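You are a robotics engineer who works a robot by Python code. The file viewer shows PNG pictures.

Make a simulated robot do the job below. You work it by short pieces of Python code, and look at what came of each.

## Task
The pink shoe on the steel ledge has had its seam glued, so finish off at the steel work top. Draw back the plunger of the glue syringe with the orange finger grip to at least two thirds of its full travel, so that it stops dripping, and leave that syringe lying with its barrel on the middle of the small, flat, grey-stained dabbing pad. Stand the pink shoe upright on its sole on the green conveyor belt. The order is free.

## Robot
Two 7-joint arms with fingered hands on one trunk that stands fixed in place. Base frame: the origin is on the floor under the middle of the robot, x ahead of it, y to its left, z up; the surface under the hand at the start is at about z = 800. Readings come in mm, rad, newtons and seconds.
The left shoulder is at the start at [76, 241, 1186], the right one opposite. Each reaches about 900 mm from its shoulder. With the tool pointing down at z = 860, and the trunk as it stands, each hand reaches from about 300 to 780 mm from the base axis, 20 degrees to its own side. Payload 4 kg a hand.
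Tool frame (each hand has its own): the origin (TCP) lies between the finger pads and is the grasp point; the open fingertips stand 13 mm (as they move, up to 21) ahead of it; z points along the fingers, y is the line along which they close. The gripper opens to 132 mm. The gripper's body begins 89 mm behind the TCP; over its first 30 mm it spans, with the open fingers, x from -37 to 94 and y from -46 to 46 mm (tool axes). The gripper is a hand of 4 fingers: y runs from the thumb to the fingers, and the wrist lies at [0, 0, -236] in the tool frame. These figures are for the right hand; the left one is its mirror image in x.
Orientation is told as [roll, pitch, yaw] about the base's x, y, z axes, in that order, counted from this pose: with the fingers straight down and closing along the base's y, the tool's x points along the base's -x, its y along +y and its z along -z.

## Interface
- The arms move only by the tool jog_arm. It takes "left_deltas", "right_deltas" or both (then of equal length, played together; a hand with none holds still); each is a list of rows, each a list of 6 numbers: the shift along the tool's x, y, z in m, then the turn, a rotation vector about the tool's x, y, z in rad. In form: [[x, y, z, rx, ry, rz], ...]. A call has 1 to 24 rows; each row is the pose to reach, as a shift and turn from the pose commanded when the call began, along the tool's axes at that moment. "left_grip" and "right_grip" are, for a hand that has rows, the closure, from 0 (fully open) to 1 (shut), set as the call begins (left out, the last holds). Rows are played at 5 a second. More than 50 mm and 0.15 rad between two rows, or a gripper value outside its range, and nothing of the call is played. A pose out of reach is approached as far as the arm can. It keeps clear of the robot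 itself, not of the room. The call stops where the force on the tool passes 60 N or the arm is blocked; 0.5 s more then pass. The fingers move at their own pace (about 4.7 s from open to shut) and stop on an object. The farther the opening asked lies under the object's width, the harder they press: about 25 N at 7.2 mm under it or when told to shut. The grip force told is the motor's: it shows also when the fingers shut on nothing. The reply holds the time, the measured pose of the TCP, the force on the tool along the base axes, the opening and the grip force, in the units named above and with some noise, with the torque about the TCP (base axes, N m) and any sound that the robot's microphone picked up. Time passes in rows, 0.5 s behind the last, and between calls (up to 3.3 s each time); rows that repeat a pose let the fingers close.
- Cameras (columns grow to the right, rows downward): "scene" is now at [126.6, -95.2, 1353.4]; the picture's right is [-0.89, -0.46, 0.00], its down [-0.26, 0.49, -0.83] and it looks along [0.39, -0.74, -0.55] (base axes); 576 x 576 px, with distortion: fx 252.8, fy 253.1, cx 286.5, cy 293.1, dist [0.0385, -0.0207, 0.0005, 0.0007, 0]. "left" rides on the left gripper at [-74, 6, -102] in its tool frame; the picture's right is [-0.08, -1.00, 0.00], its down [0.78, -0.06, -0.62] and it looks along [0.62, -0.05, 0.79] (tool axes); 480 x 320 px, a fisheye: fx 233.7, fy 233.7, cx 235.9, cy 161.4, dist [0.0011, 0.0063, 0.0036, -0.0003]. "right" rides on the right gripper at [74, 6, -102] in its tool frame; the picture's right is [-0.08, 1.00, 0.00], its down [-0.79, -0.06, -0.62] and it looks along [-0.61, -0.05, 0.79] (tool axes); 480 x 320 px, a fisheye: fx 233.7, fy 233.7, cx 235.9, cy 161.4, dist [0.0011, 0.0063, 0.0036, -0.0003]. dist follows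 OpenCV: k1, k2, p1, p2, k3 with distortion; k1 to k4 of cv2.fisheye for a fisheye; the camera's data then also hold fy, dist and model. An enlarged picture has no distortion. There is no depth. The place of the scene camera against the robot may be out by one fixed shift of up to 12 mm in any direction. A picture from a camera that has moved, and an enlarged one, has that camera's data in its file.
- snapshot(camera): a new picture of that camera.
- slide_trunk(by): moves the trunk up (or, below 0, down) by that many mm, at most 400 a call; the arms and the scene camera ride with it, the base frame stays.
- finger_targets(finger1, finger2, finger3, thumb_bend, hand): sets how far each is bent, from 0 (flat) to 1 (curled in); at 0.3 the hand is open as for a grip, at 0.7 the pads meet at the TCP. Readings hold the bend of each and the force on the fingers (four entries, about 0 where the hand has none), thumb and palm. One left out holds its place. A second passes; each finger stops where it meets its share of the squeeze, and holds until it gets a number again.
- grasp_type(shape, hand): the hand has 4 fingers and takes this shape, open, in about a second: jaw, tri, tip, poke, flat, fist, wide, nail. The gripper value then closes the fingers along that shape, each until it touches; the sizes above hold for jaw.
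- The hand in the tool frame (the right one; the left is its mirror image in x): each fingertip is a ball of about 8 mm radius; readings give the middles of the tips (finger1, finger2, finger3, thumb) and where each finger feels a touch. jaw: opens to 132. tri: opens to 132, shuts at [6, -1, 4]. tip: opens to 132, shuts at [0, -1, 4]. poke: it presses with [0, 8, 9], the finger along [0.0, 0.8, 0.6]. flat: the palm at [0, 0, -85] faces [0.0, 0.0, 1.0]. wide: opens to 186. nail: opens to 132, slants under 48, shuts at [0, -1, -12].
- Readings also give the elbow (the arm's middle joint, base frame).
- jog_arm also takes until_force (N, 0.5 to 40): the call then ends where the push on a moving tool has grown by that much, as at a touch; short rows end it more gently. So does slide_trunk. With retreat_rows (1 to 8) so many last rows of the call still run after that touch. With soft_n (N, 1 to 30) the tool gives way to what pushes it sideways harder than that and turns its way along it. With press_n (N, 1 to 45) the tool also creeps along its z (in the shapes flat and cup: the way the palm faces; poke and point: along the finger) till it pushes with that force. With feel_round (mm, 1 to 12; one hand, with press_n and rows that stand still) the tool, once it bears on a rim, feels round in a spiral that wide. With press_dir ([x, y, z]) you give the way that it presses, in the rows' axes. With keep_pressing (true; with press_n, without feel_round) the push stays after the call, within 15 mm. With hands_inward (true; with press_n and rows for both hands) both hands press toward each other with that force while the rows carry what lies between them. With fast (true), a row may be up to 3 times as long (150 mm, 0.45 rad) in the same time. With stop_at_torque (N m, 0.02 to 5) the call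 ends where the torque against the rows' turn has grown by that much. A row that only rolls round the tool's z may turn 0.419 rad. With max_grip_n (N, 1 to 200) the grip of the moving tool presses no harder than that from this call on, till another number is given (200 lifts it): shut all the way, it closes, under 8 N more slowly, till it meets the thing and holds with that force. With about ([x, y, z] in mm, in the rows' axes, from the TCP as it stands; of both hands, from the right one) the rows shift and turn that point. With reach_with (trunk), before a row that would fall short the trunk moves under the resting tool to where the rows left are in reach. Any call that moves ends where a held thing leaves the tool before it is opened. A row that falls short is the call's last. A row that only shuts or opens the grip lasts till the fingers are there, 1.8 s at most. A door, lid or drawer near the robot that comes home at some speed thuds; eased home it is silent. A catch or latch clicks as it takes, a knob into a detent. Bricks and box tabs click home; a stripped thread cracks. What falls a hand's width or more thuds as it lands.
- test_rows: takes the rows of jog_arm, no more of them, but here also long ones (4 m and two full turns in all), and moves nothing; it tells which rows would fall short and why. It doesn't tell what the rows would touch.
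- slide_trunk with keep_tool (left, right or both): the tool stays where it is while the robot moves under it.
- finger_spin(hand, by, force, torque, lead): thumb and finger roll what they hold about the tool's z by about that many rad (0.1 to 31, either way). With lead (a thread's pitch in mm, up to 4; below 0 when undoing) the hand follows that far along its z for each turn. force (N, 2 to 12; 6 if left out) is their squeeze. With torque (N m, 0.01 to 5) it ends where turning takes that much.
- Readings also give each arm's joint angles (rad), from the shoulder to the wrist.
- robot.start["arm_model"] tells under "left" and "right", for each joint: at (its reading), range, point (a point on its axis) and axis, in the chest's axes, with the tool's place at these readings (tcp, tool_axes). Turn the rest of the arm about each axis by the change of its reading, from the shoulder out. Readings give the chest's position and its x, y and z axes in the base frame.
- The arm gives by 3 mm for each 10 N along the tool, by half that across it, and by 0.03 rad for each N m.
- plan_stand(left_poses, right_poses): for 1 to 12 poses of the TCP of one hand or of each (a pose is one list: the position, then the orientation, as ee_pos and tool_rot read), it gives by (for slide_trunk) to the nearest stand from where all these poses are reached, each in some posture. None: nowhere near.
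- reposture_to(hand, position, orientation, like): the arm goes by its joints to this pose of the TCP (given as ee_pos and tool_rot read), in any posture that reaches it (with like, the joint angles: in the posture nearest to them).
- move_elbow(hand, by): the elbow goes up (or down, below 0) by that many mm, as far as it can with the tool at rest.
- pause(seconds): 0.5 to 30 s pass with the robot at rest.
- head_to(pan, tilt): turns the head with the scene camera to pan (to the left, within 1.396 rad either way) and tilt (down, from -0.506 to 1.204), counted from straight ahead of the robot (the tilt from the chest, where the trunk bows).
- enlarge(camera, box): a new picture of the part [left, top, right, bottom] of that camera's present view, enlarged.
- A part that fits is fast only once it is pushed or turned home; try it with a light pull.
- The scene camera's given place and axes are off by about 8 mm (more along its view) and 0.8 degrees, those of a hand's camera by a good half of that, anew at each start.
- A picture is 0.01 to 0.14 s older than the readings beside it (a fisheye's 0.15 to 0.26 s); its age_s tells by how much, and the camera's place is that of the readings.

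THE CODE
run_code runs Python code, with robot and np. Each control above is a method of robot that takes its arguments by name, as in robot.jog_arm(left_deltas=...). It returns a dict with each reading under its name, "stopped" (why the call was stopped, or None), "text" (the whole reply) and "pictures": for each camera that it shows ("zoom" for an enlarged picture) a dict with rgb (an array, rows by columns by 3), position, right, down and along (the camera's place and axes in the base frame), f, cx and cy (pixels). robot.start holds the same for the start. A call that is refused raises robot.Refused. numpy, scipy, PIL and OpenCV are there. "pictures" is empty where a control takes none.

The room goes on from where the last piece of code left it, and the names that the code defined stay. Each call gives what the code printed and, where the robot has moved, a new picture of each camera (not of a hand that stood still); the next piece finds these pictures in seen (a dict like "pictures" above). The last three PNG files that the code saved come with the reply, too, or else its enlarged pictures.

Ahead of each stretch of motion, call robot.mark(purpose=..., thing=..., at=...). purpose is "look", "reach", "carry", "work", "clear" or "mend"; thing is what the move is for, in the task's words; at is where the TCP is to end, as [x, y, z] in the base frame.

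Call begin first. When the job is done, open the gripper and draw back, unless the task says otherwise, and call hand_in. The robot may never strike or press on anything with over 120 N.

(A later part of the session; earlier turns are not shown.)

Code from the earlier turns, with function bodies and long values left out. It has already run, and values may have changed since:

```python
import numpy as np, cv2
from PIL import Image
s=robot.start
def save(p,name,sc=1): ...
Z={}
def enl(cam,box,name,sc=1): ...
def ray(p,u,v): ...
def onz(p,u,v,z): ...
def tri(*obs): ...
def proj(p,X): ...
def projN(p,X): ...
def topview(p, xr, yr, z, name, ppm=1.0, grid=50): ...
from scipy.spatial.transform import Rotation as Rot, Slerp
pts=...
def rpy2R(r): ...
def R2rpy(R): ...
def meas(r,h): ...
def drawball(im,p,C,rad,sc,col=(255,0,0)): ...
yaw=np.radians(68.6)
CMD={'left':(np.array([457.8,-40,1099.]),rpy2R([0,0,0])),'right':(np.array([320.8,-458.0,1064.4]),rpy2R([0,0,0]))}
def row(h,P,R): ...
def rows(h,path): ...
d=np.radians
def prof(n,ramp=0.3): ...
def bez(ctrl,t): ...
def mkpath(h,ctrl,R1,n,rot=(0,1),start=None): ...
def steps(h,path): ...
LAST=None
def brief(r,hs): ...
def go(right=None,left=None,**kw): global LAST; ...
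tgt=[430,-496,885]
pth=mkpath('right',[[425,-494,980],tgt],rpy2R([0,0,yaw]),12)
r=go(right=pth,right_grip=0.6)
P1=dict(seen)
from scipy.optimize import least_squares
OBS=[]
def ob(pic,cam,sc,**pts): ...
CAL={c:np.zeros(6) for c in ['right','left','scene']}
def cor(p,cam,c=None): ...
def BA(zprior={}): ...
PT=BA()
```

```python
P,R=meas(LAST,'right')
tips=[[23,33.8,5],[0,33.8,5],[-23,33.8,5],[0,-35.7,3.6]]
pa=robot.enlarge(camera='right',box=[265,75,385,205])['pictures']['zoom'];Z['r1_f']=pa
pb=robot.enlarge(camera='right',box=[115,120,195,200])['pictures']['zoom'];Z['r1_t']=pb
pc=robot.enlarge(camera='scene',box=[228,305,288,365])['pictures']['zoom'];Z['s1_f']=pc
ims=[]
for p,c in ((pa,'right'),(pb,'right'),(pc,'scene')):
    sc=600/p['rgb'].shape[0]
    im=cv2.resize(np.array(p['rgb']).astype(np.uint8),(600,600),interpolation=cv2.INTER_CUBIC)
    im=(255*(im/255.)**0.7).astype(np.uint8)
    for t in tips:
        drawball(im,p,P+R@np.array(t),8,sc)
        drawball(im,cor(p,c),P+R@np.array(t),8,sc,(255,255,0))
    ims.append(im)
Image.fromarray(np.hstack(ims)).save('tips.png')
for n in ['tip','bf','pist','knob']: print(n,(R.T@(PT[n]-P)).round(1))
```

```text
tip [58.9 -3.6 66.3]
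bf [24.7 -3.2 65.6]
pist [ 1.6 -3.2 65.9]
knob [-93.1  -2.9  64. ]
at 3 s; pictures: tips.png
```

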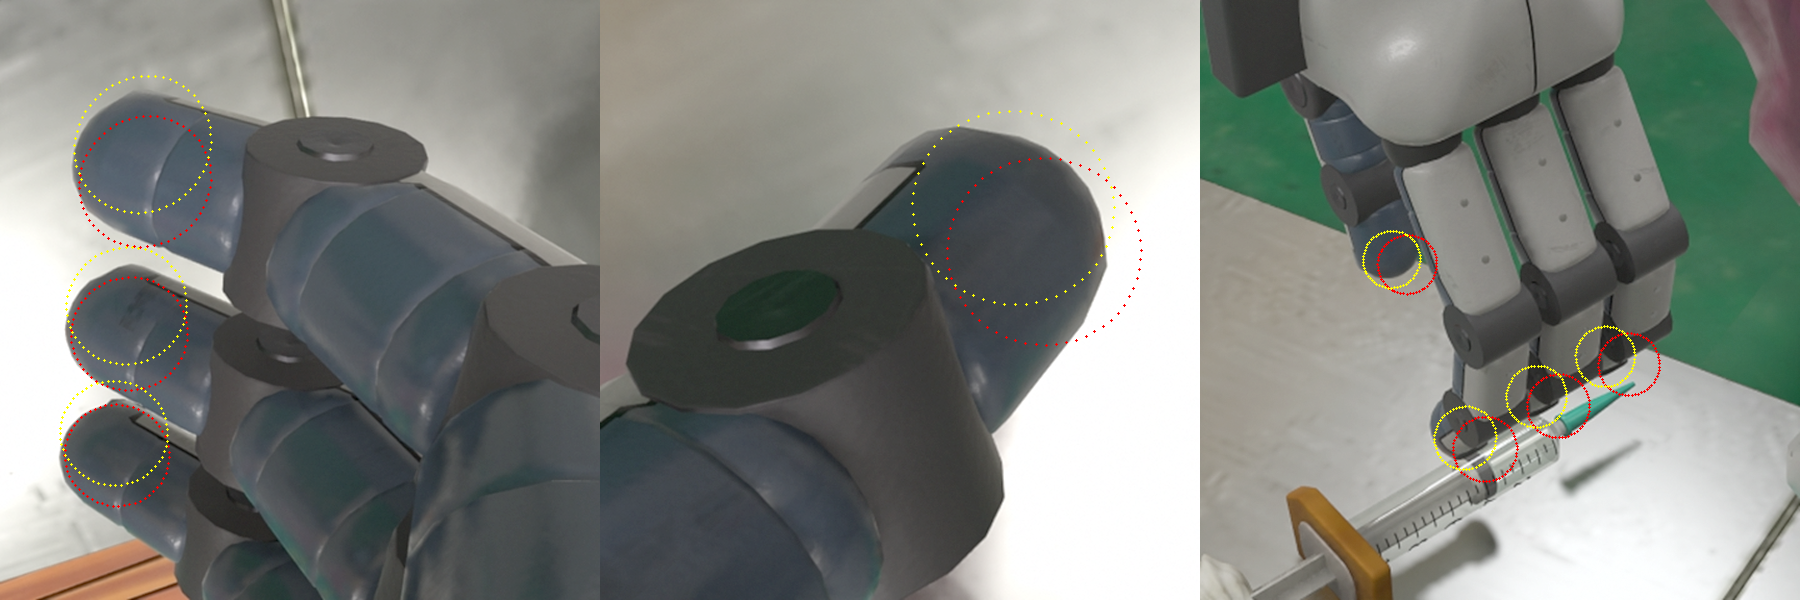

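```python
KN=[]
for (p,c,t,uv) in [(pa,'right',0,(140,158)),(pa,'right',1,(126,322)),(pa,'right',2,(115,452)),(pb,'right',3,(408,224)),(pc,'scene',3,(185,248)),(pc,'scene',2,(261,426))]:
    sc=600/p['rgb'].shape[0];KN.append((p,c,P+R@np.array(tips[t]),uv[0]/sc,uv[1]/sc))
def BA(zprior={},verbose=True):
    names=sorted({o[2] for o in OBS if sum(1 for q in OBS if q[2]==o[2])>1})
    X0=[tri(*[(o[0],o[3],o[4]) for o in OBS if o[2]==n])[0] for n in names]
    cams=['right','left','scene'];sig={'right':(2.6,0.005),'left':(2.6,0.005),'scene':(12,0.008)}
    def res(x,show=False):
        out=[]
        for i,c in enumerate(cams): out+=list(x[6*i:6*i+3]/sig[c][0])+list(x[6*i+3:6*i+6]/sig[c][1])
        X=x[18:].reshape(-1,3)
        for p,c,n,u,v in OBS:
            if n not in names: continue
            i=cams.index(c);o,dd=ray(cor(p,c,x[6*i:6*i+6]),u,v)
            e=np.cross(X[names.index(n)]-o,dd);out+=list(e/0.6)
            if show and np.linalg.norm(e)>0.9: print('  resid',c,n,np.linalg.norm(e).round(1))
        for p,c,Y,u,v in KN:
            i=cams.index(c);o,dd=ray(cor(p,c,x[6*i:6*i+6]),u,v)
            e=np.cross(Y-o,dd);out+=list(e/1.0)
            if show: print('  known',c,np.linalg.norm(e).round(1))
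        for n,(z,sg) in zprior.items(): out.append((X[names.index(n)][2]-z)/sg)
        return np.array(out)
    so=least_squares(res,np.r_[np.zeros(18),np.ravel(X0)],x_scale='jac');res(so.x,True)
    sd=np.sqrt(np.diag(np.linalg.inv(so.jac.T@so.jac)))
    for i,c in enumerate(cams): CAL[c]=so.x[6*i:6*i+6];print(c,CAL[c],sd[6*i:6*i+6])
    PT={n:so.x[18+3*i:21+3*i] for i,n in enumerate(names)}
    for i,n in enumerate(names): print(n,PT[n].round(1),sd[18+3*i:21+3*i].round(1))
    return PT
PT=BA()
ax=PT['knob']-PT['tip'];ax/=np.linalg.norm(ax);print(ax,np.degrees(np.arctan2(ax[1],ax[0])))
zb=PT['pist'][2]
p=cor(Z['r_syr2'],'right')
for k,v in pts.items(): print(k,round((onz(p,v[0]/2,v[1]/2,zb)-PT['bf'])@ax,1))
p=cor(Z['r1_syr'],'right')
w=lambda a,b,z=zb:np.linalg.norm(onz(p,a[0]/2,a[1]/2,z)-onz(p,b[0]/2,b[1]/2,z))
print('barrel dia',w((390,355),(491,347)),'wad',w((399,850),(577,828)),'knob',w((420,898),(569,885)),'orange',w((359,745),(597,733),zb+13))
```

```text
known right 0.3
  known right 0.1
  known right 0.6
  known right 0.8
  known scene 1.1
  known scene 0.4
right [ 1.907  0.992  5.433 -0.003 -0.001  0.001] [0.625 0.609 0.989 0.002 0.002 0.003]
left [-1.454  0.42   1.965 -0.001 -0.005  0.001] [1.894 1.89  1.967 0.004 0.003 0.003]
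scene [  8.993   0.801 -22.435   0.     -0.     -0.002] [3.94  4.359 2.957 0.006 0.005 0.004]
b1 [ 385.3 -368.4  802.3] [0.7 0.6 1.2]
b2 [ 308.7 -369.5  802.3] [0.8 0.8 1.3]
bf [ 421.4 -521.2  815.9] [0.8 0.6 1.9]
hole [ 649.9 -407.3  929.5] [2.4 1.  1.7]
knob [ 464.3 -411.   817.5] [0.6 0.5 0.9]
lc [ 350.7 -580.8  800.7] [0.7 0.9 1.2]
pA [ 281.3 -497.4  807.2] [0.7 0.7 1. ]
pB [ 263.3 -580.   807. ] [0.9 1.  1.1]
pist [ 429.8 -499.5  815.7] [0.6 0.6 1.2]
tip [ 409.  -553.3  815.5] [0.6 0.7 1.1]
[0.362 0.932 0.013] 68.74931235606265
barrel_front -0.1
piston_front 21.2
piston_back 25.2
grip_front 67.2
grip_back 76.8
wad_front 97.4
wad_mid 103.8
knob_mid 118.8
knob_end 126.4
barrel dia 16.033148177774773 wad 39.772444793908804 knob 34.55591965299652 orange 44.887054356721606
at 3 s; pictures: none, as the robot has not moved
```

```python
CMD['right']=(np.array([428.4,-496.2,885.6]),rpy2R([0.002,0.002,1.196]))
Rg=rpy2R([0,0,d(68.7)])
tgt=np.array([431.4,-492.8,819.8])
robot.mark(purpose='reach',thing='glue syringe with the orange finger grip',at=list(tgt))
r=go(right=mkpath('right',[tgt+[0,0,25],tgt],Rg,6),right_grip=0.76)
enl('right',[150,60,330,260],'r2_syr',2)
enl('scene',[212,325,282,395],'s2_syr',1.6667);
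```

```text
t 4.5 stopped None
  right ee_pos [431.2, -492.3, 821.2]
  right tool_rot [-0.002, -0.005, 1.202]
  right force [-0.1, -0.2, 0.4]
  right ft_torque [-0.01, 0.02, 0.0]
  right width 31.0
  right finger_force 0.2
  right bend [0.61, 0.61, 0.61, 0.61]
  right finger forces [0.0, 0.1, 0.0, 0.0, 0.0, 0.0]
  right fingertips [[23.4, 22.6, 5.0], [0.2, 23.0, 4.7], [-22.7, 22.6, 5.3], [0.0, -23.1, 2.3]]
  right joint angles [2.185, 0.22, -0.592, 1.817, -2.169, 0.506, -1.028]
  right elbow [377.4, -330.5, 1327.6]
  * right joints allow a turn about the tool's z of [4.189, -2.443]
r2_syr {'position': array([ 399.7, -559.3,  922.6]), 'right': array([-0.902,  0.431, -0.001]), 'down': array([0.338, 0.707, 0.621]), 'along': array([ 0.268,  0.56 , -0.784]), 'f': 495.7, 'cx': 228.8, 'cy': 243.6, 'age_s': 0.186, 'rgb': (480, 480, 3)}
s2_syr {'position': array([ 126.6,  -95.2, 1353.4]), 'right': array([-0.885, -0.465,  0.   ]), 'down': array([-0.257,  0.488, -0.834]), 'along': array([ 0.388, -0.739, -0.552]), 'f': 2089.0, 'cx': 613.2, 'cy': -261.1, 'age_s': 0.037, 'rgb': (576, 576, 3)}
at 4 s; pictures: scene, right, r2_syr.png, s2_syr.png
```

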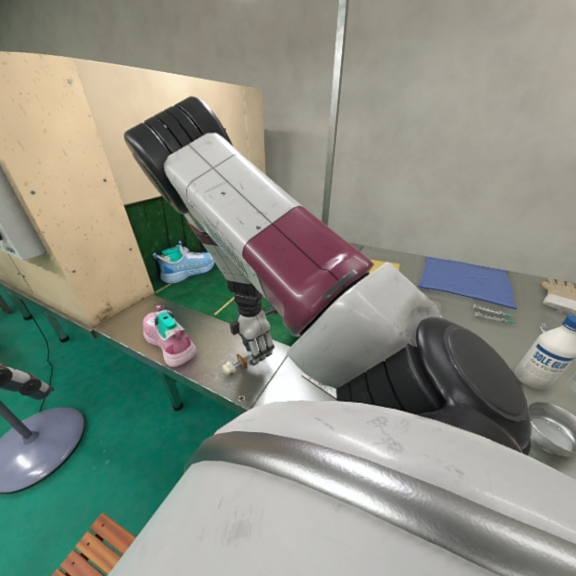

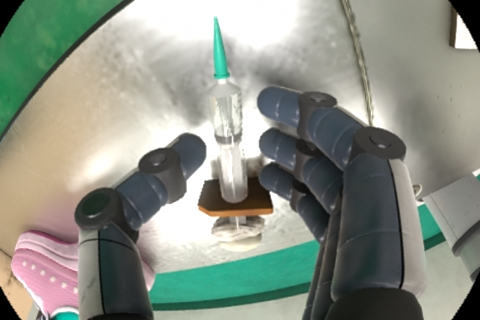

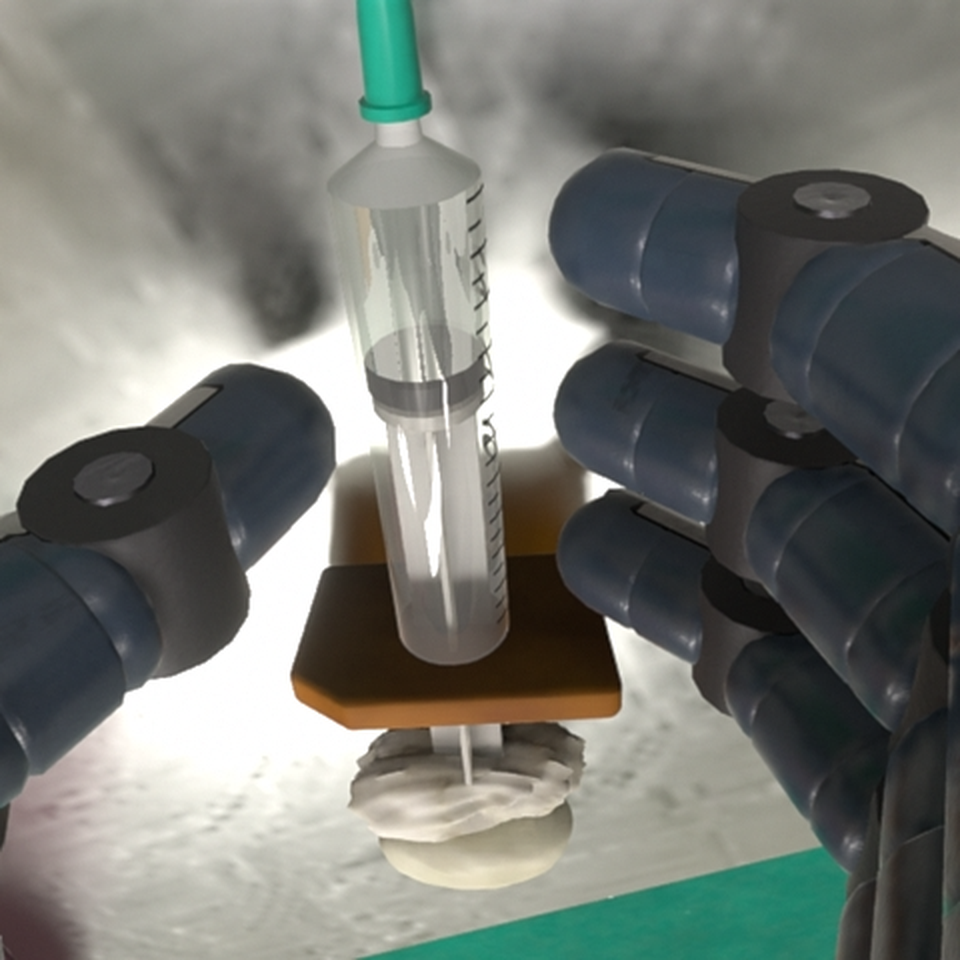

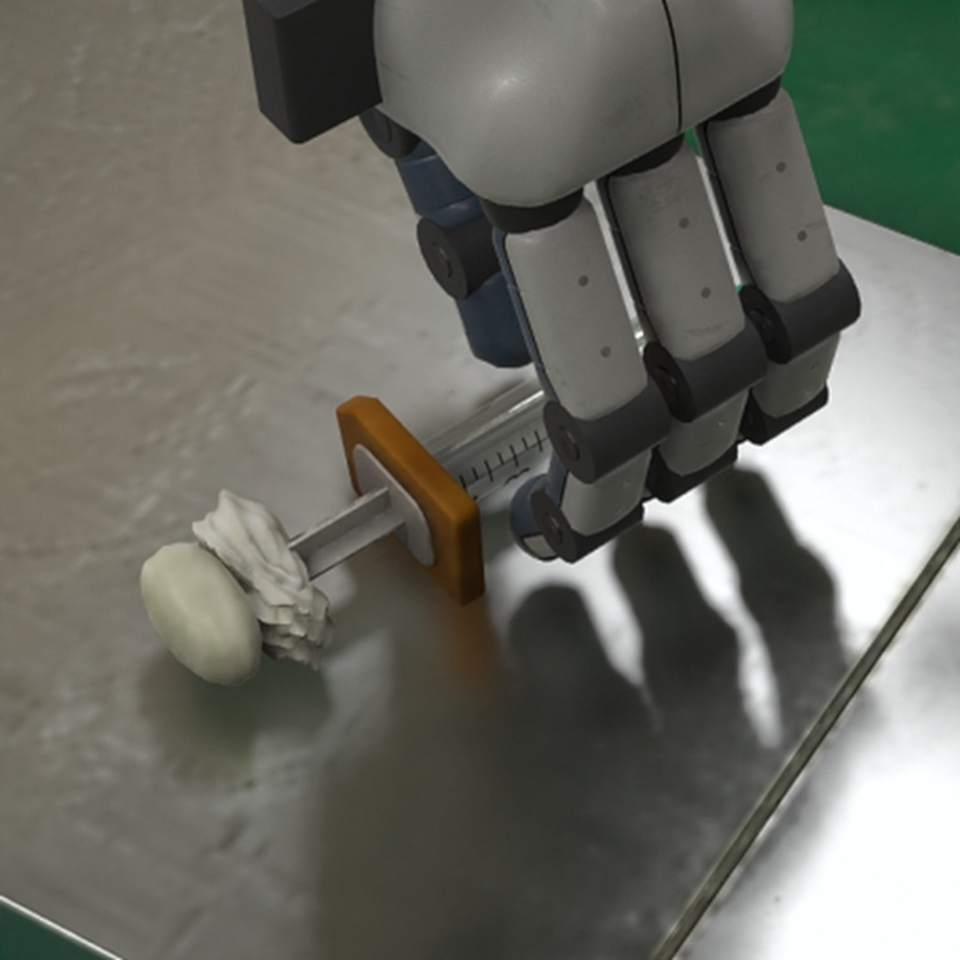

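```python
P2=dict(seen)
ob(Z['r2_syr'],'right',2,bf=(404,181),pist=(422,372),knob=(476,833))
ob(P2['right'],'right',1,tip=(215.8,15.8))
Z['r2_shoe']=robot.enlarge(camera='right',box=[5,215,110,320])['pictures']['zoom']
PT=BA()
tgt=CMD['right'][0]+[0,0,-2.2]
robot.mark(purpose='reach',thing='glue syringe with the orange finger grip',at=list(tgt))
r=go(right=[(tgt,Rg)]*5,right_grip=1.0,max_grip_n=20)
enl('right',[150,60,330,260],'r3_syr',2);
```

```text
known right 0.2
  known right 0.1
  known right 0.6
  known right 1.1
  known scene 1.3
  known scene 0.7
right [ 2.314  0.677  6.222 -0.005 -0.001 -0.   ] [0.597 0.581 0.925 0.002 0.002 0.003]
left [-0.249  0.725  2.708  0.    -0.005  0.001] [1.816 1.877 1.935 0.004 0.003 0.003]
scene [  8.905   1.89  -20.3     0.002  -0.001  -0.001] [3.906 4.326 2.838 0.006 0.005 0.004]
b1 [ 385.7 -368.7  803. ] [0.6 0.6 1.1]
b2 [ 309.3 -369.8  802.8] [0.7 0.7 1.3]
bf [ 421.5 -520.9  816.8] [0.7 0.6 1.6]
hole [ 648.7 -407.2  930.4] [2.3 1.  1.7]
knob [ 464.3 -411.1  818.5] [0.5 0.5 0.8]
lc [ 351.2 -580.1  801.6] [0.7 0.8 1.2]
pA [ 282.  -497.2  807.6] [0.6 0.7 0.9]
pB [ 264.2 -579.4  807.5] [0.8 0.9 1.1]
pist [ 430.1 -499.3  816.6] [0.6 0.5 1. ]
tip [ 409.2 -553.   816.2] [0.6 0.6 1. ]
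t 6.0 stopped None
  right ee_pos [431.9, -491.7, 817.3]
  right tool_rot [-0.002, -0.005, 1.201]
  right force [-0.2, -0.2, -0.6]
  right ft_torque [0.0, 0.01, 0.0]
  right width 13.3
  right finger_force 19.9
  right bend [0.66, 0.66, 0.66, 0.67]
  right finger forces [5.8, 5.8, 5.8, 0.0, 18.0, 0.0]
  right fingertips [[23.8, 13.7, 5.0], [-0.1, 14.0, 4.6], [-23.5, 13.8, 5.8], [0.1, -13.4, 3.1]]
  right joint angles [2.178, 0.222, -0.585, 1.813, -2.166, 0.501, -1.03]
  right elbow [377.8, -332.4, 1326.2]
  * left_mean force [0.16, 0.28, 0.11]
  * right_mean force [0.0, -0.1, 0.1]
  * right_touch [[23.1, 8.3, 3.5], [0.2, 8.4, 2.9], [-23.4, 8.7, 2.9], [0.6, -6.3, 2.9]]
  * right joints allow a turn about the tool's z of [4.189, -2.443]
r3_syr {'position': array([ 400.7, -559. ,  919.6]), 'right': array([-0.902,  0.432, -0.   ]), 'down': array([0.338, 0.707, 0.621]), 'along': array([ 0.268,  0.56 , -0.784]), 'f': 495.7, 'cx': 228.8, 'cy': 243.6, 'age_s': 0.182, 'rgb': (480, 480, 3)}
at 6 s; pictures: scene, right, r3_syr.png
```

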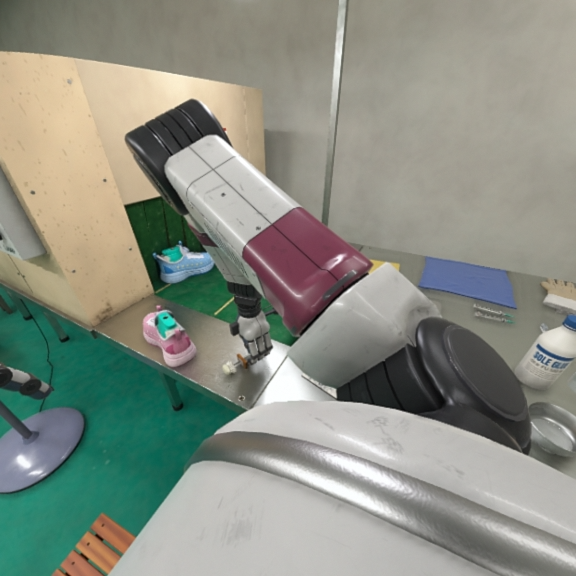

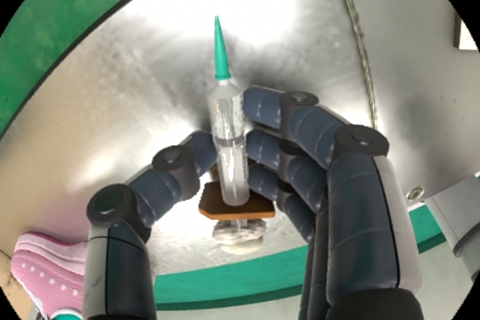

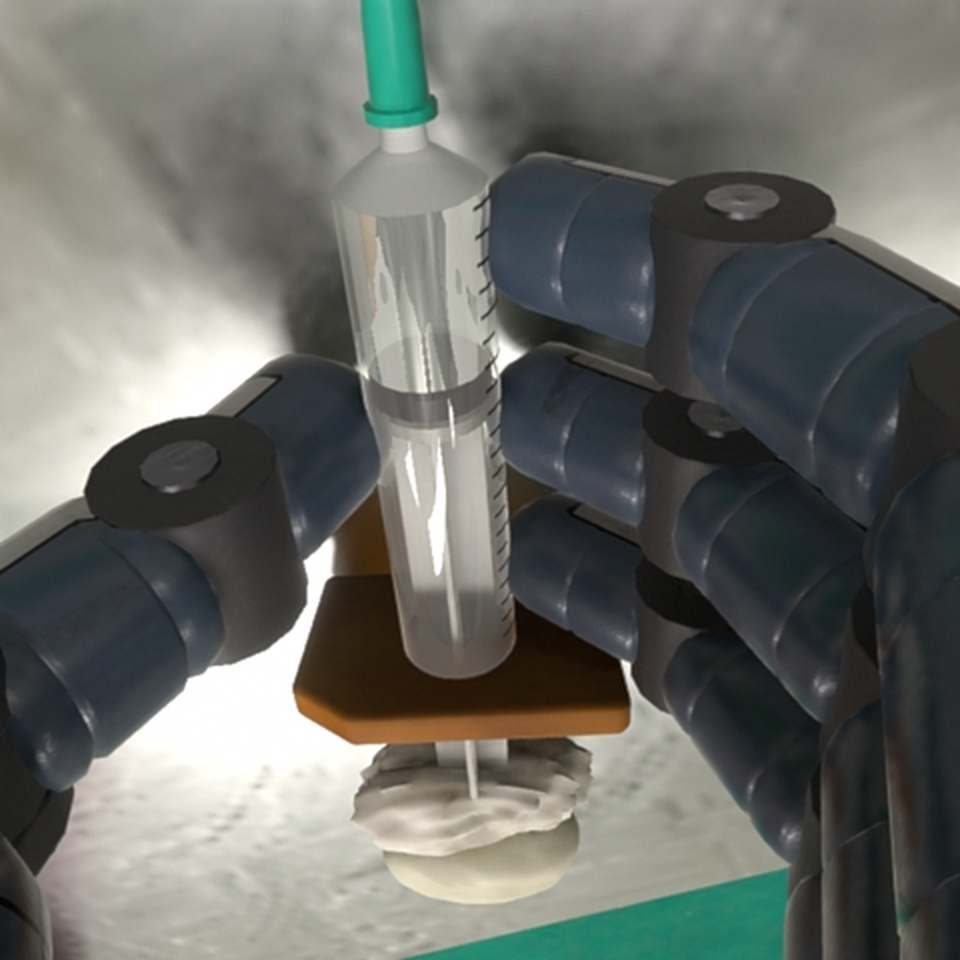

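```python
P3=dict(seen)
GRASP=meas(LAST,'right')
psi=d(105);a_=np.array([np.cos(psi),np.sin(psi),0])
Rt=np.array([425,-470,935.]);RR=rpy2R([0,0,psi])
Lt=Rt+a_*(73+60)+[0,0,-1];RL=rpy2R([-np.pi/2,0,psi-np.pi/2])
pr=mkpath('right',[CMD['right'][0]+[0,0,80],Rt],RR,12,rot=(0.12,1));pr+= [pr[-1]]*4
pl=mkpath('left',[Lt+a_*110+[30,0,10],Lt],RL,16)
print(steps('right',pr),steps('left',pl))
t=robot.test_rows(right_deltas=rows('right',pr),left_deltas=rows('left',pl))['text'];print(t)
if 'short' not in t:
    robot.mark(purpose='reach',thing='plunger of the glue syringe',at=list(Lt))
    r=go(right=pr,left=pl,left_grip=0.55)
    P4=dict(r['pictures'])
```

```text
(np.float64(12.9), 0.096) (np.float64(28.3), 0.127)
every row is in reach
left fingertips at the last pose, as now bent (base frame): [[416.0, -341.0, 860.0], [394.0, -347.0, 860.0], [371.0, -353.0, 860.0], [393.0, -346.0, 1010.0]]
right fingertips at the last pose, as now bent (base frame): [[418.0, -495.0, 930.0], [412.0, -473.0, 930.0], [406.0, -451.0, 930.0], [439.0, -466.0, 932.0]]
t 9.6 stopped None
  right ee_pos [425.2, -470.2, 934.2]
  right tool_rot [-0.004, -0.004, 1.836]
  right force [0.1, -0.2, -0.1]
  right ft_torque [-0.05, 0.0, 0.0]
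  right width 13.0
  right finger_force 19.8
  right bend [0.66, 0.66, 0.66, 0.67]
  right finger forces [6.1, 6.0, 6.0, 0.0, 18.6, 0.0]
  right fingertips [[23.8, 13.7, 5.0], [-0.1, 14.0, 4.6], [-23.5, 13.8, 5.8], [0.1, -13.4, 3.1]]
  right joint angles [2.498, 0.113, -0.651, 1.963, -2.48, 0.607, -1.403]
  right elbow [322.4, -296.3, 1418.9]
  left ee_pos [392.3, -341.6, 934.3]
  left tool_rot [-1.571, -0.005, 0.258]
  left force [-0.4, -0.4, 0.0]
  left ft_torque [0.03, -0.03, -0.01]
  left width 59.7
  left finger_force 0.1
  left bend [0.52, 0.52, 0.52, 0.52]
  left finger forces [0.0, 0.0, 0.1, 0.1, 0.0, 0.0]
  left fingertips [[-22.9, 38.3, 5.0], [0.0, 38.3, 4.9], [23.4, 37.9, 5.4], [0.2, -40.1, 2.5]]
  left joint angles [0.778, -0.023, 1.691, 1.6, -0.37, 0.227, 1.028]
  left elbow [291.6, 203.3, 922.3]
  * right_touch [[23.0, 9.7, 3.3], [0.5, 7.9, 2.8], [-22.9, 8.6, 2.8], [0.0, -6.8, 2.8]]
  * left joints allow a turn about the tool's z of [3.142, -3.142]
  * right joints allow a turn about the tool's z of [4.712, -1.92]
at 10 s; pictures: scene, right, left
```

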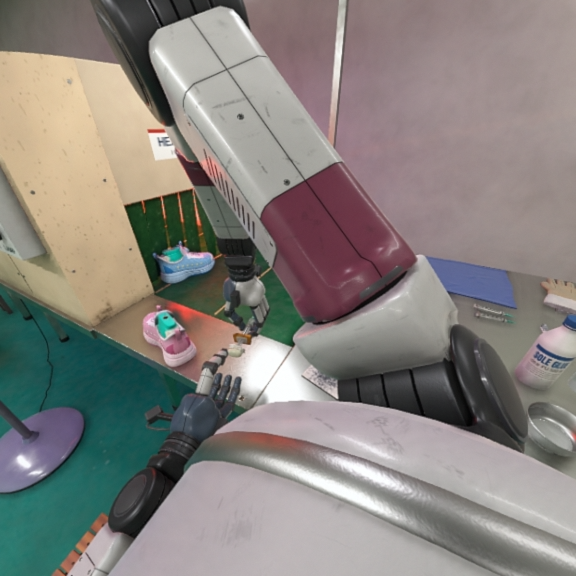

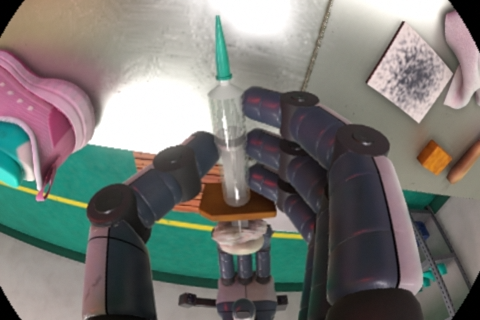

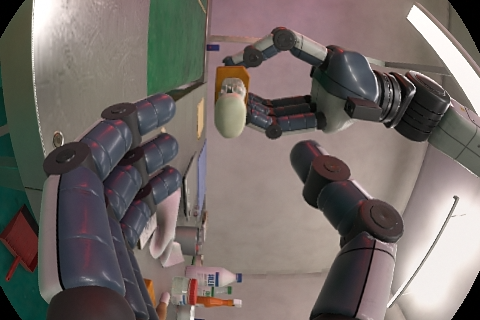

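```python
Z['r4_shoe']=robot.enlarge(camera='right',box=[0,40,110,210])['pictures']['zoom']
Z['r4_pad']=robot.enlarge(camera='right',box=[360,10,480,135])['pictures']['zoom']
enl('right',[185,170,295,280],'r4_syr',2)
enl('left',[175,45,285,155],'l4_syr',2)
enl('scene',[195,310,275,390],'s4_syr',1.6667);
```

```text
r4_syr {'position': array([ 439.5, -541. , 1037. ]), 'right': array([-0.983, -0.186, -0.001]), 'down': array([-0.147,  0.77 ,  0.62 ]), 'along': array([-0.115,  0.61 , -0.784]), 'f': 901.8, 'cx': 221.6, 'cy': -33.3, 'age_s': 0.184, 'rgb': (480, 480, 3)}
l4_syr {'position': array([ 437.2, -222.9,  929.6]), 'right': array([0.071, 0.018, 0.997]), 'down': array([-0.916,  0.396,  0.058]), 'along': array([-0.394, -0.918,  0.045]), 'f': 905.4, 'cx': 266.3, 'cy': 504.6, 'age_s': 0.221, 'rgb': (480, 480, 3)}
s4_syr {'position': array([ 126.7,  -95.3, 1353.1]), 'right': array([-0.885, -0.465,  0.   ]), 'down': array([-0.256,  0.488, -0.834]), 'along': array([ 0.388, -0.739, -0.552]), 'f': 1828.2, 'cx': 658.5, 'cy': -120.7, 'age_s': 0.035, 'rgb': (576, 576, 3)}
at 10 s; pictures: r4_syr.png, l4_syr.png, s4_syr.png
```

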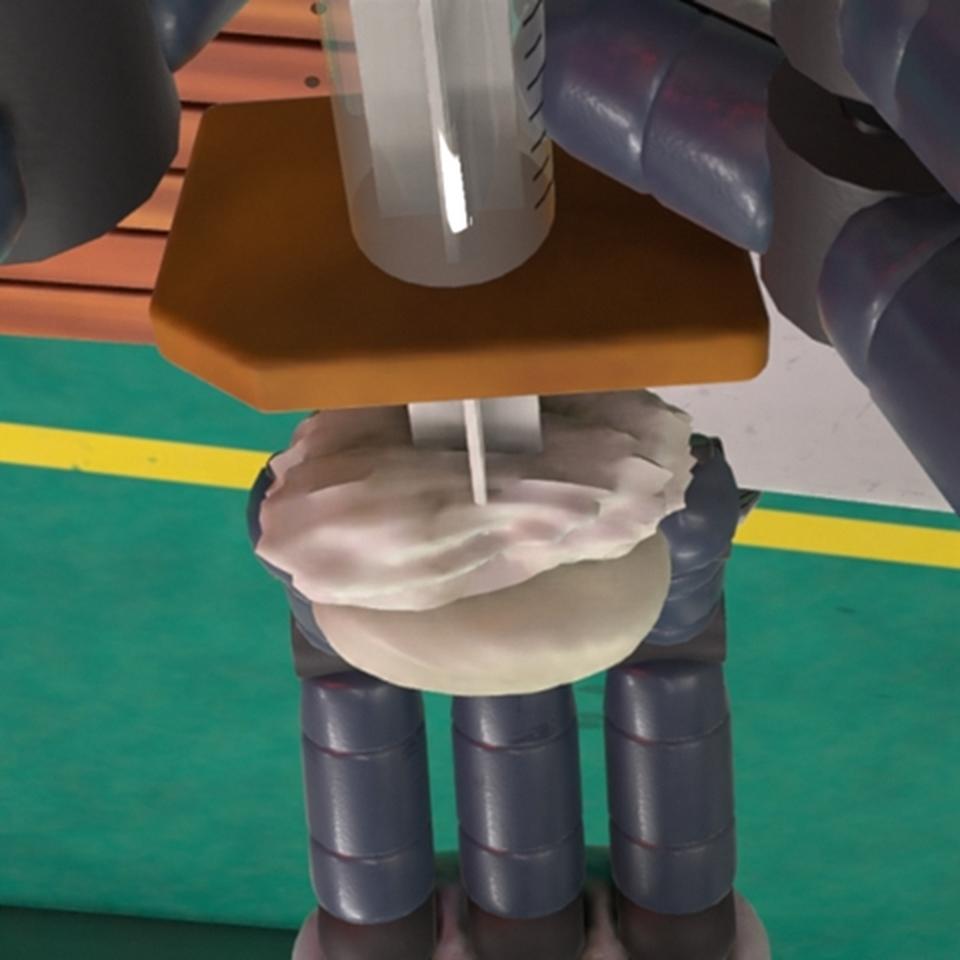

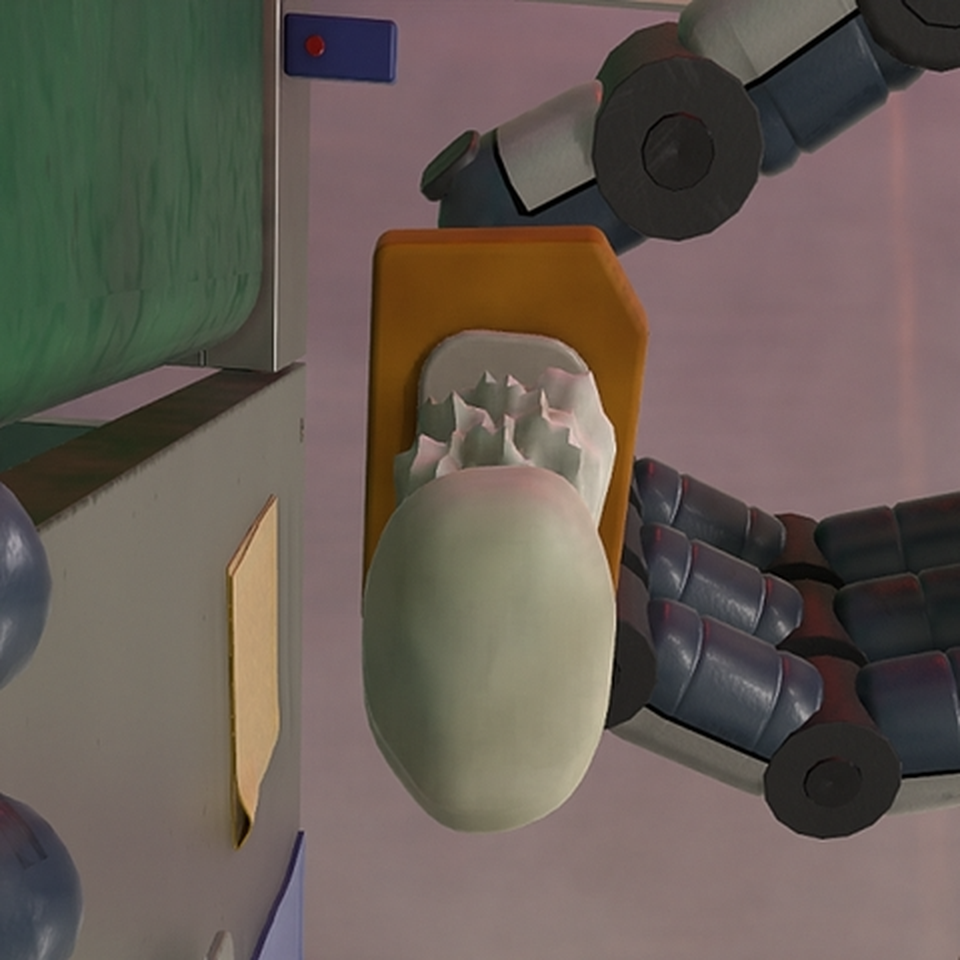

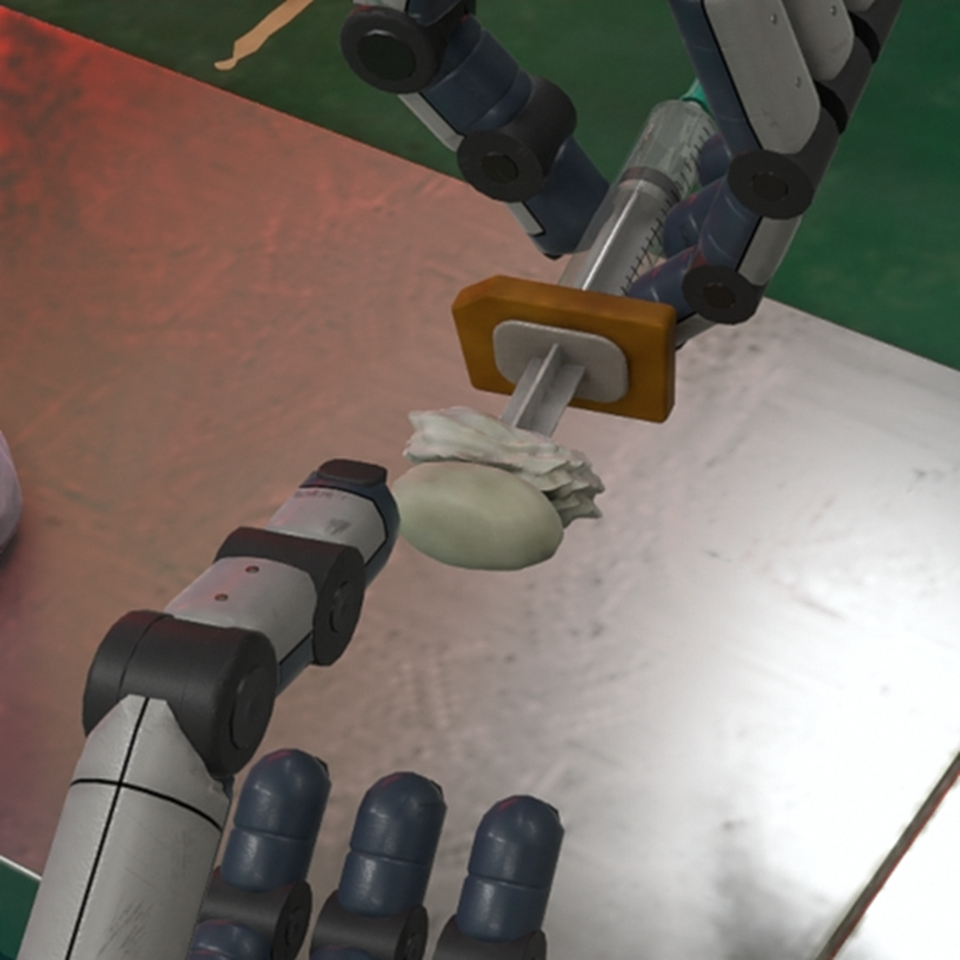

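```python
r4=cor(Z['r4_syr'],'right');l4=cor(Z['l4_syr'],'left');s4=cor(Z['s4_syr'],'scene')
k=1/1.6667
kn,e=tri((r4,490/2,585/2),(l4,489/2,648/2),(s4,477*k,516*k));print('knob',kn,e)
wd,e=tri((r4,478/2,495/2),(s4,505*k,470*k));print('wad',wd,e)
oc,e=tri((r4,264/2,411/2),(s4,490*k,284*k));print('orange corner',oc,e)
Pl,Rl=meas(LAST,'left');Pr,Rr=meas(LAST,'right')
for n,X in (('knob',kn),('wad',wd),('orange',oc)): print(n,'left',(Rl.T@(X-Pl)).round(1),'right',(Rr.T@(X-Pr)).round(1))
print('knob in right at grasp',(GRASP[1].T@(PT['knob']-GRASP[0])).round(1),'bf',(GRASP[1].T@(PT['bf']-GRASP[0])).round(1))
D=(kn-l4['position'])@l4['along'];print('knob height',(615-363)/2/l4['f']*D)
print('left finger2 seen at',proj(s4,Pl+Rl@[0,38.2,5])/k,'thumb',proj(s4,Pl+Rl@[0,-40,2.8])/k)
```

```text
knob [ 402.1 -385.1  933.7] [3.0, 3.6, 2.1]
wad [ 405.7 -398.1  935.5] [1.5, 1.5]
orange corner [ 428.2 -426.6  950.4] [1.0, 1.0]
knob left [ 1.6  0.6 44.6] right [-88.2  -0.    0.9]
wad left [ 1.5 -1.2 58. ] right [-74.7  -0.1  -1. ]
orange left [-13.1 -16.   91.3] right [-41.4 -14.4 -16. ]
knob in right at grasp [-86.9  -1.1  -0.7] bf [31.  -0.9  0.3]
knob height 22.298653879356724
left finger2 seen at [401.073 825.157] thumb [339.794 536.351]
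at 10 s; pictures: none, as the robot has not moved
```

```python
ltips=[[-23,38.1,5],[0,38.1,5],[23,38.1,5],[0,-40.1,2.8]]
rtips=[[23,13.8,5],[0,13.8,5],[-23,13.8,5],[0,-13.4,3.1]]
Z['l4_f']=robot.enlarge(camera='left',box=[125,45,335,215])['pictures']['zoom']
ims=[]
knp=Pr+Rr@[-86.9,0,-0.3]
for p,c in ((Z['l4_f'],'left'),(Z['r4_syr'],'right'),(Z['s4_syr'],'scene')):
    N=900 if c=='left' else 640
    sc=N/p['rgb'].shape[0]
    im=cv2.resize(np.array(p['rgb']).astype(np.uint8),(N,N),interpolation=cv2.INTER_CUBIC)
    im=(255*(im/255.)**0.7).astype(np.uint8)
    for t in ltips: drawball(im,cor(p,c),Pl+Rl@np.array(t),8,sc,(255,255,0))
    for t in rtips: drawball(im,cor(p,c),Pr+Rr@np.array(t),8,sc,(0,255,255))
    drawball(im,cor(p,c),knp,11,sc,(255,0,0))
    ims.append(im)
Image.fromarray(ims[0]).save('t1.png');Image.fromarray(np.hstack(ims[1:])).save('t2.png')
```

```text
at 10 s; pictures: t1.png, t2.png
```

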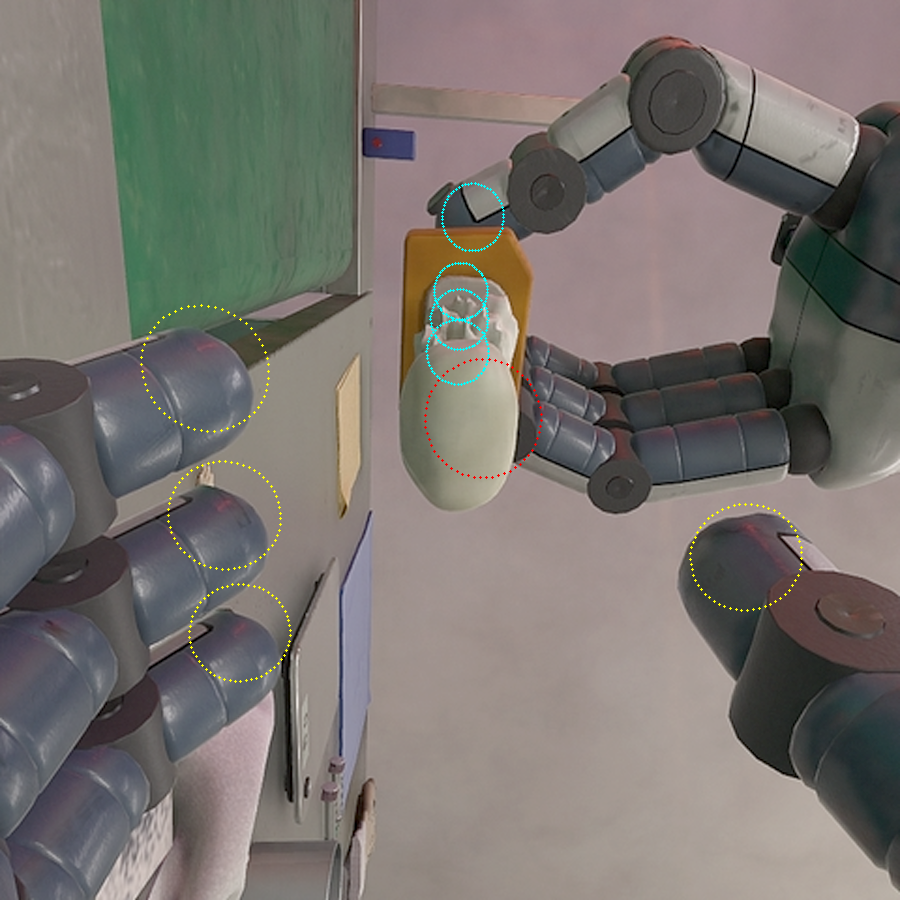

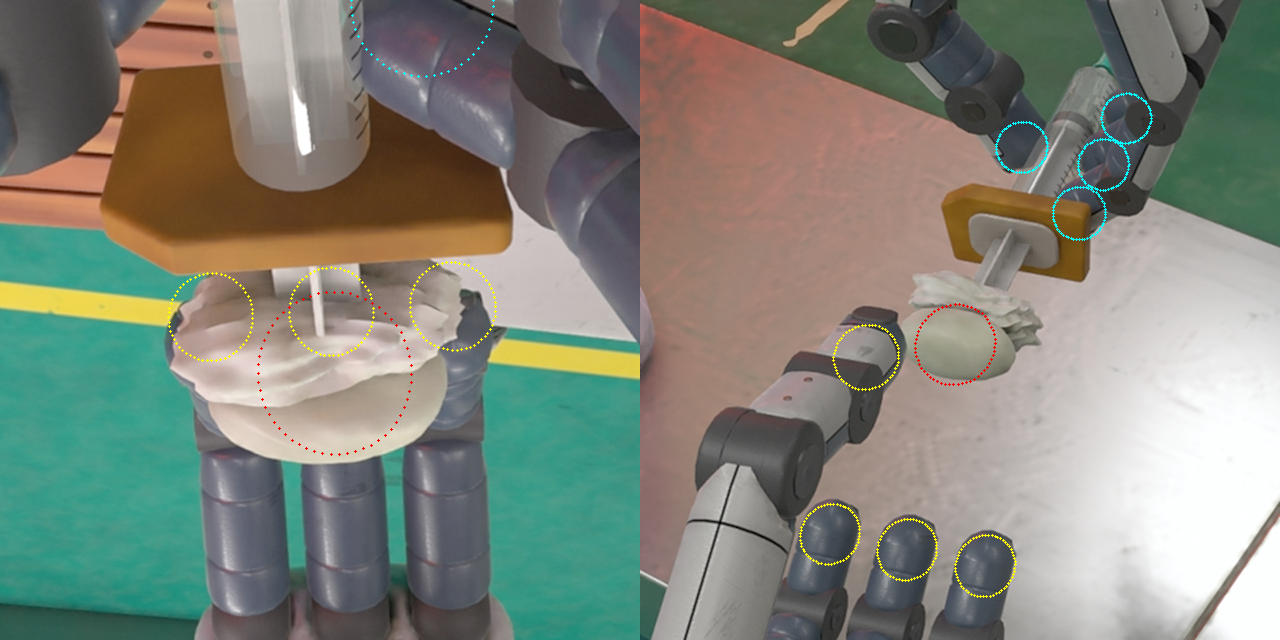

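```python
Lg=CMD['left'][0]+Rl@np.array([1.0,2.0,56.5])
robot.mark(purpose='reach',thing='plunger of the glue syringe',at=list(Lg))
r=go(left=mkpath('left',[Lg],RL,6),left_grip=0.70)
enl('right',[175,165,305,295],'r5_syr',1.5)
enl('left',[160,70,310,220],'l5_syr',2)
enl('scene',[195,310,275,390],'s5_syr',1.6667);
```

```text
t 11.2 stopped None
  left ee_pos [406.1, -396.7, 931.8]
  left tool_rot [-1.573, -0.004, 0.26]
  left force [0.6, 0.3, -0.2]
  left ft_torque [0.02, -0.03, 0.01]
  left width 40.0
  left finger_force 0.0
  left bend [0.58, 0.58, 0.58, 0.58]
  left finger forces [0.0, 0.0, 0.0, 0.0, 0.0, 0.1]
  left fingertips [[-23.7, 27.4, 5.4], [0.2, 28.4, 4.9], [23.4, 28.1, 4.8], [0.5, -29.3, 3.0]]
  left joint angles [0.778, -0.197, 1.724, 1.36, -0.387, 0.154, 1.019]
  left elbow [288.2, 147.2, 931.9]
  * right_touch [[22.5, 8.9, 2.9], [0.0, 9.4, 3.4], [-23.5, 8.5, 2.9], [-0.1, -6.8, 1.9]]
  * left joints allow a turn about the tool's z of [2.094, -1.745]
r5_syr {'position': array([ 439.5, -541. , 1036.9]), 'right': array([-0.983, -0.186, -0.001]), 'down': array([-0.147,  0.77 ,  0.62 ]), 'along': array([-0.115,  0.61 , -0.784]), 'f': 739.2, 'cx': 224.0, 'cy': -11.5, 'age_s': 0.17, 'rgb': (480, 480, 3)}
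l5_syr {'position': array([ 450.7, -279.3,  926.6]), 'right': array([0.071, 0.018, 0.997]), 'down': array([-0.917,  0.395,  0.058]), 'along': array([-0.393, -0.919,  0.045]), 'f': 683.3, 'cx': 242.8, 'cy': 295.3, 'age_s': 0.241, 'rgb': (480, 480, 3)}
s5_syr {'position': array([ 126.8,  -95.3, 1353.1]), 'right': array([-0.885, -0.465,  0.   ]), 'down': array([-0.256,  0.488, -0.834]), 'along': array([ 0.388, -0.739, -0.552]), 'f': 1828.2, 'cx': 658.5, 'cy': -120.7, 'age_s': 0.021, 'rgb': (576, 576, 3)}
at 11 s; pictures: scene, left, r5_syr.png, l5_syr.png, s5_syr.png
```

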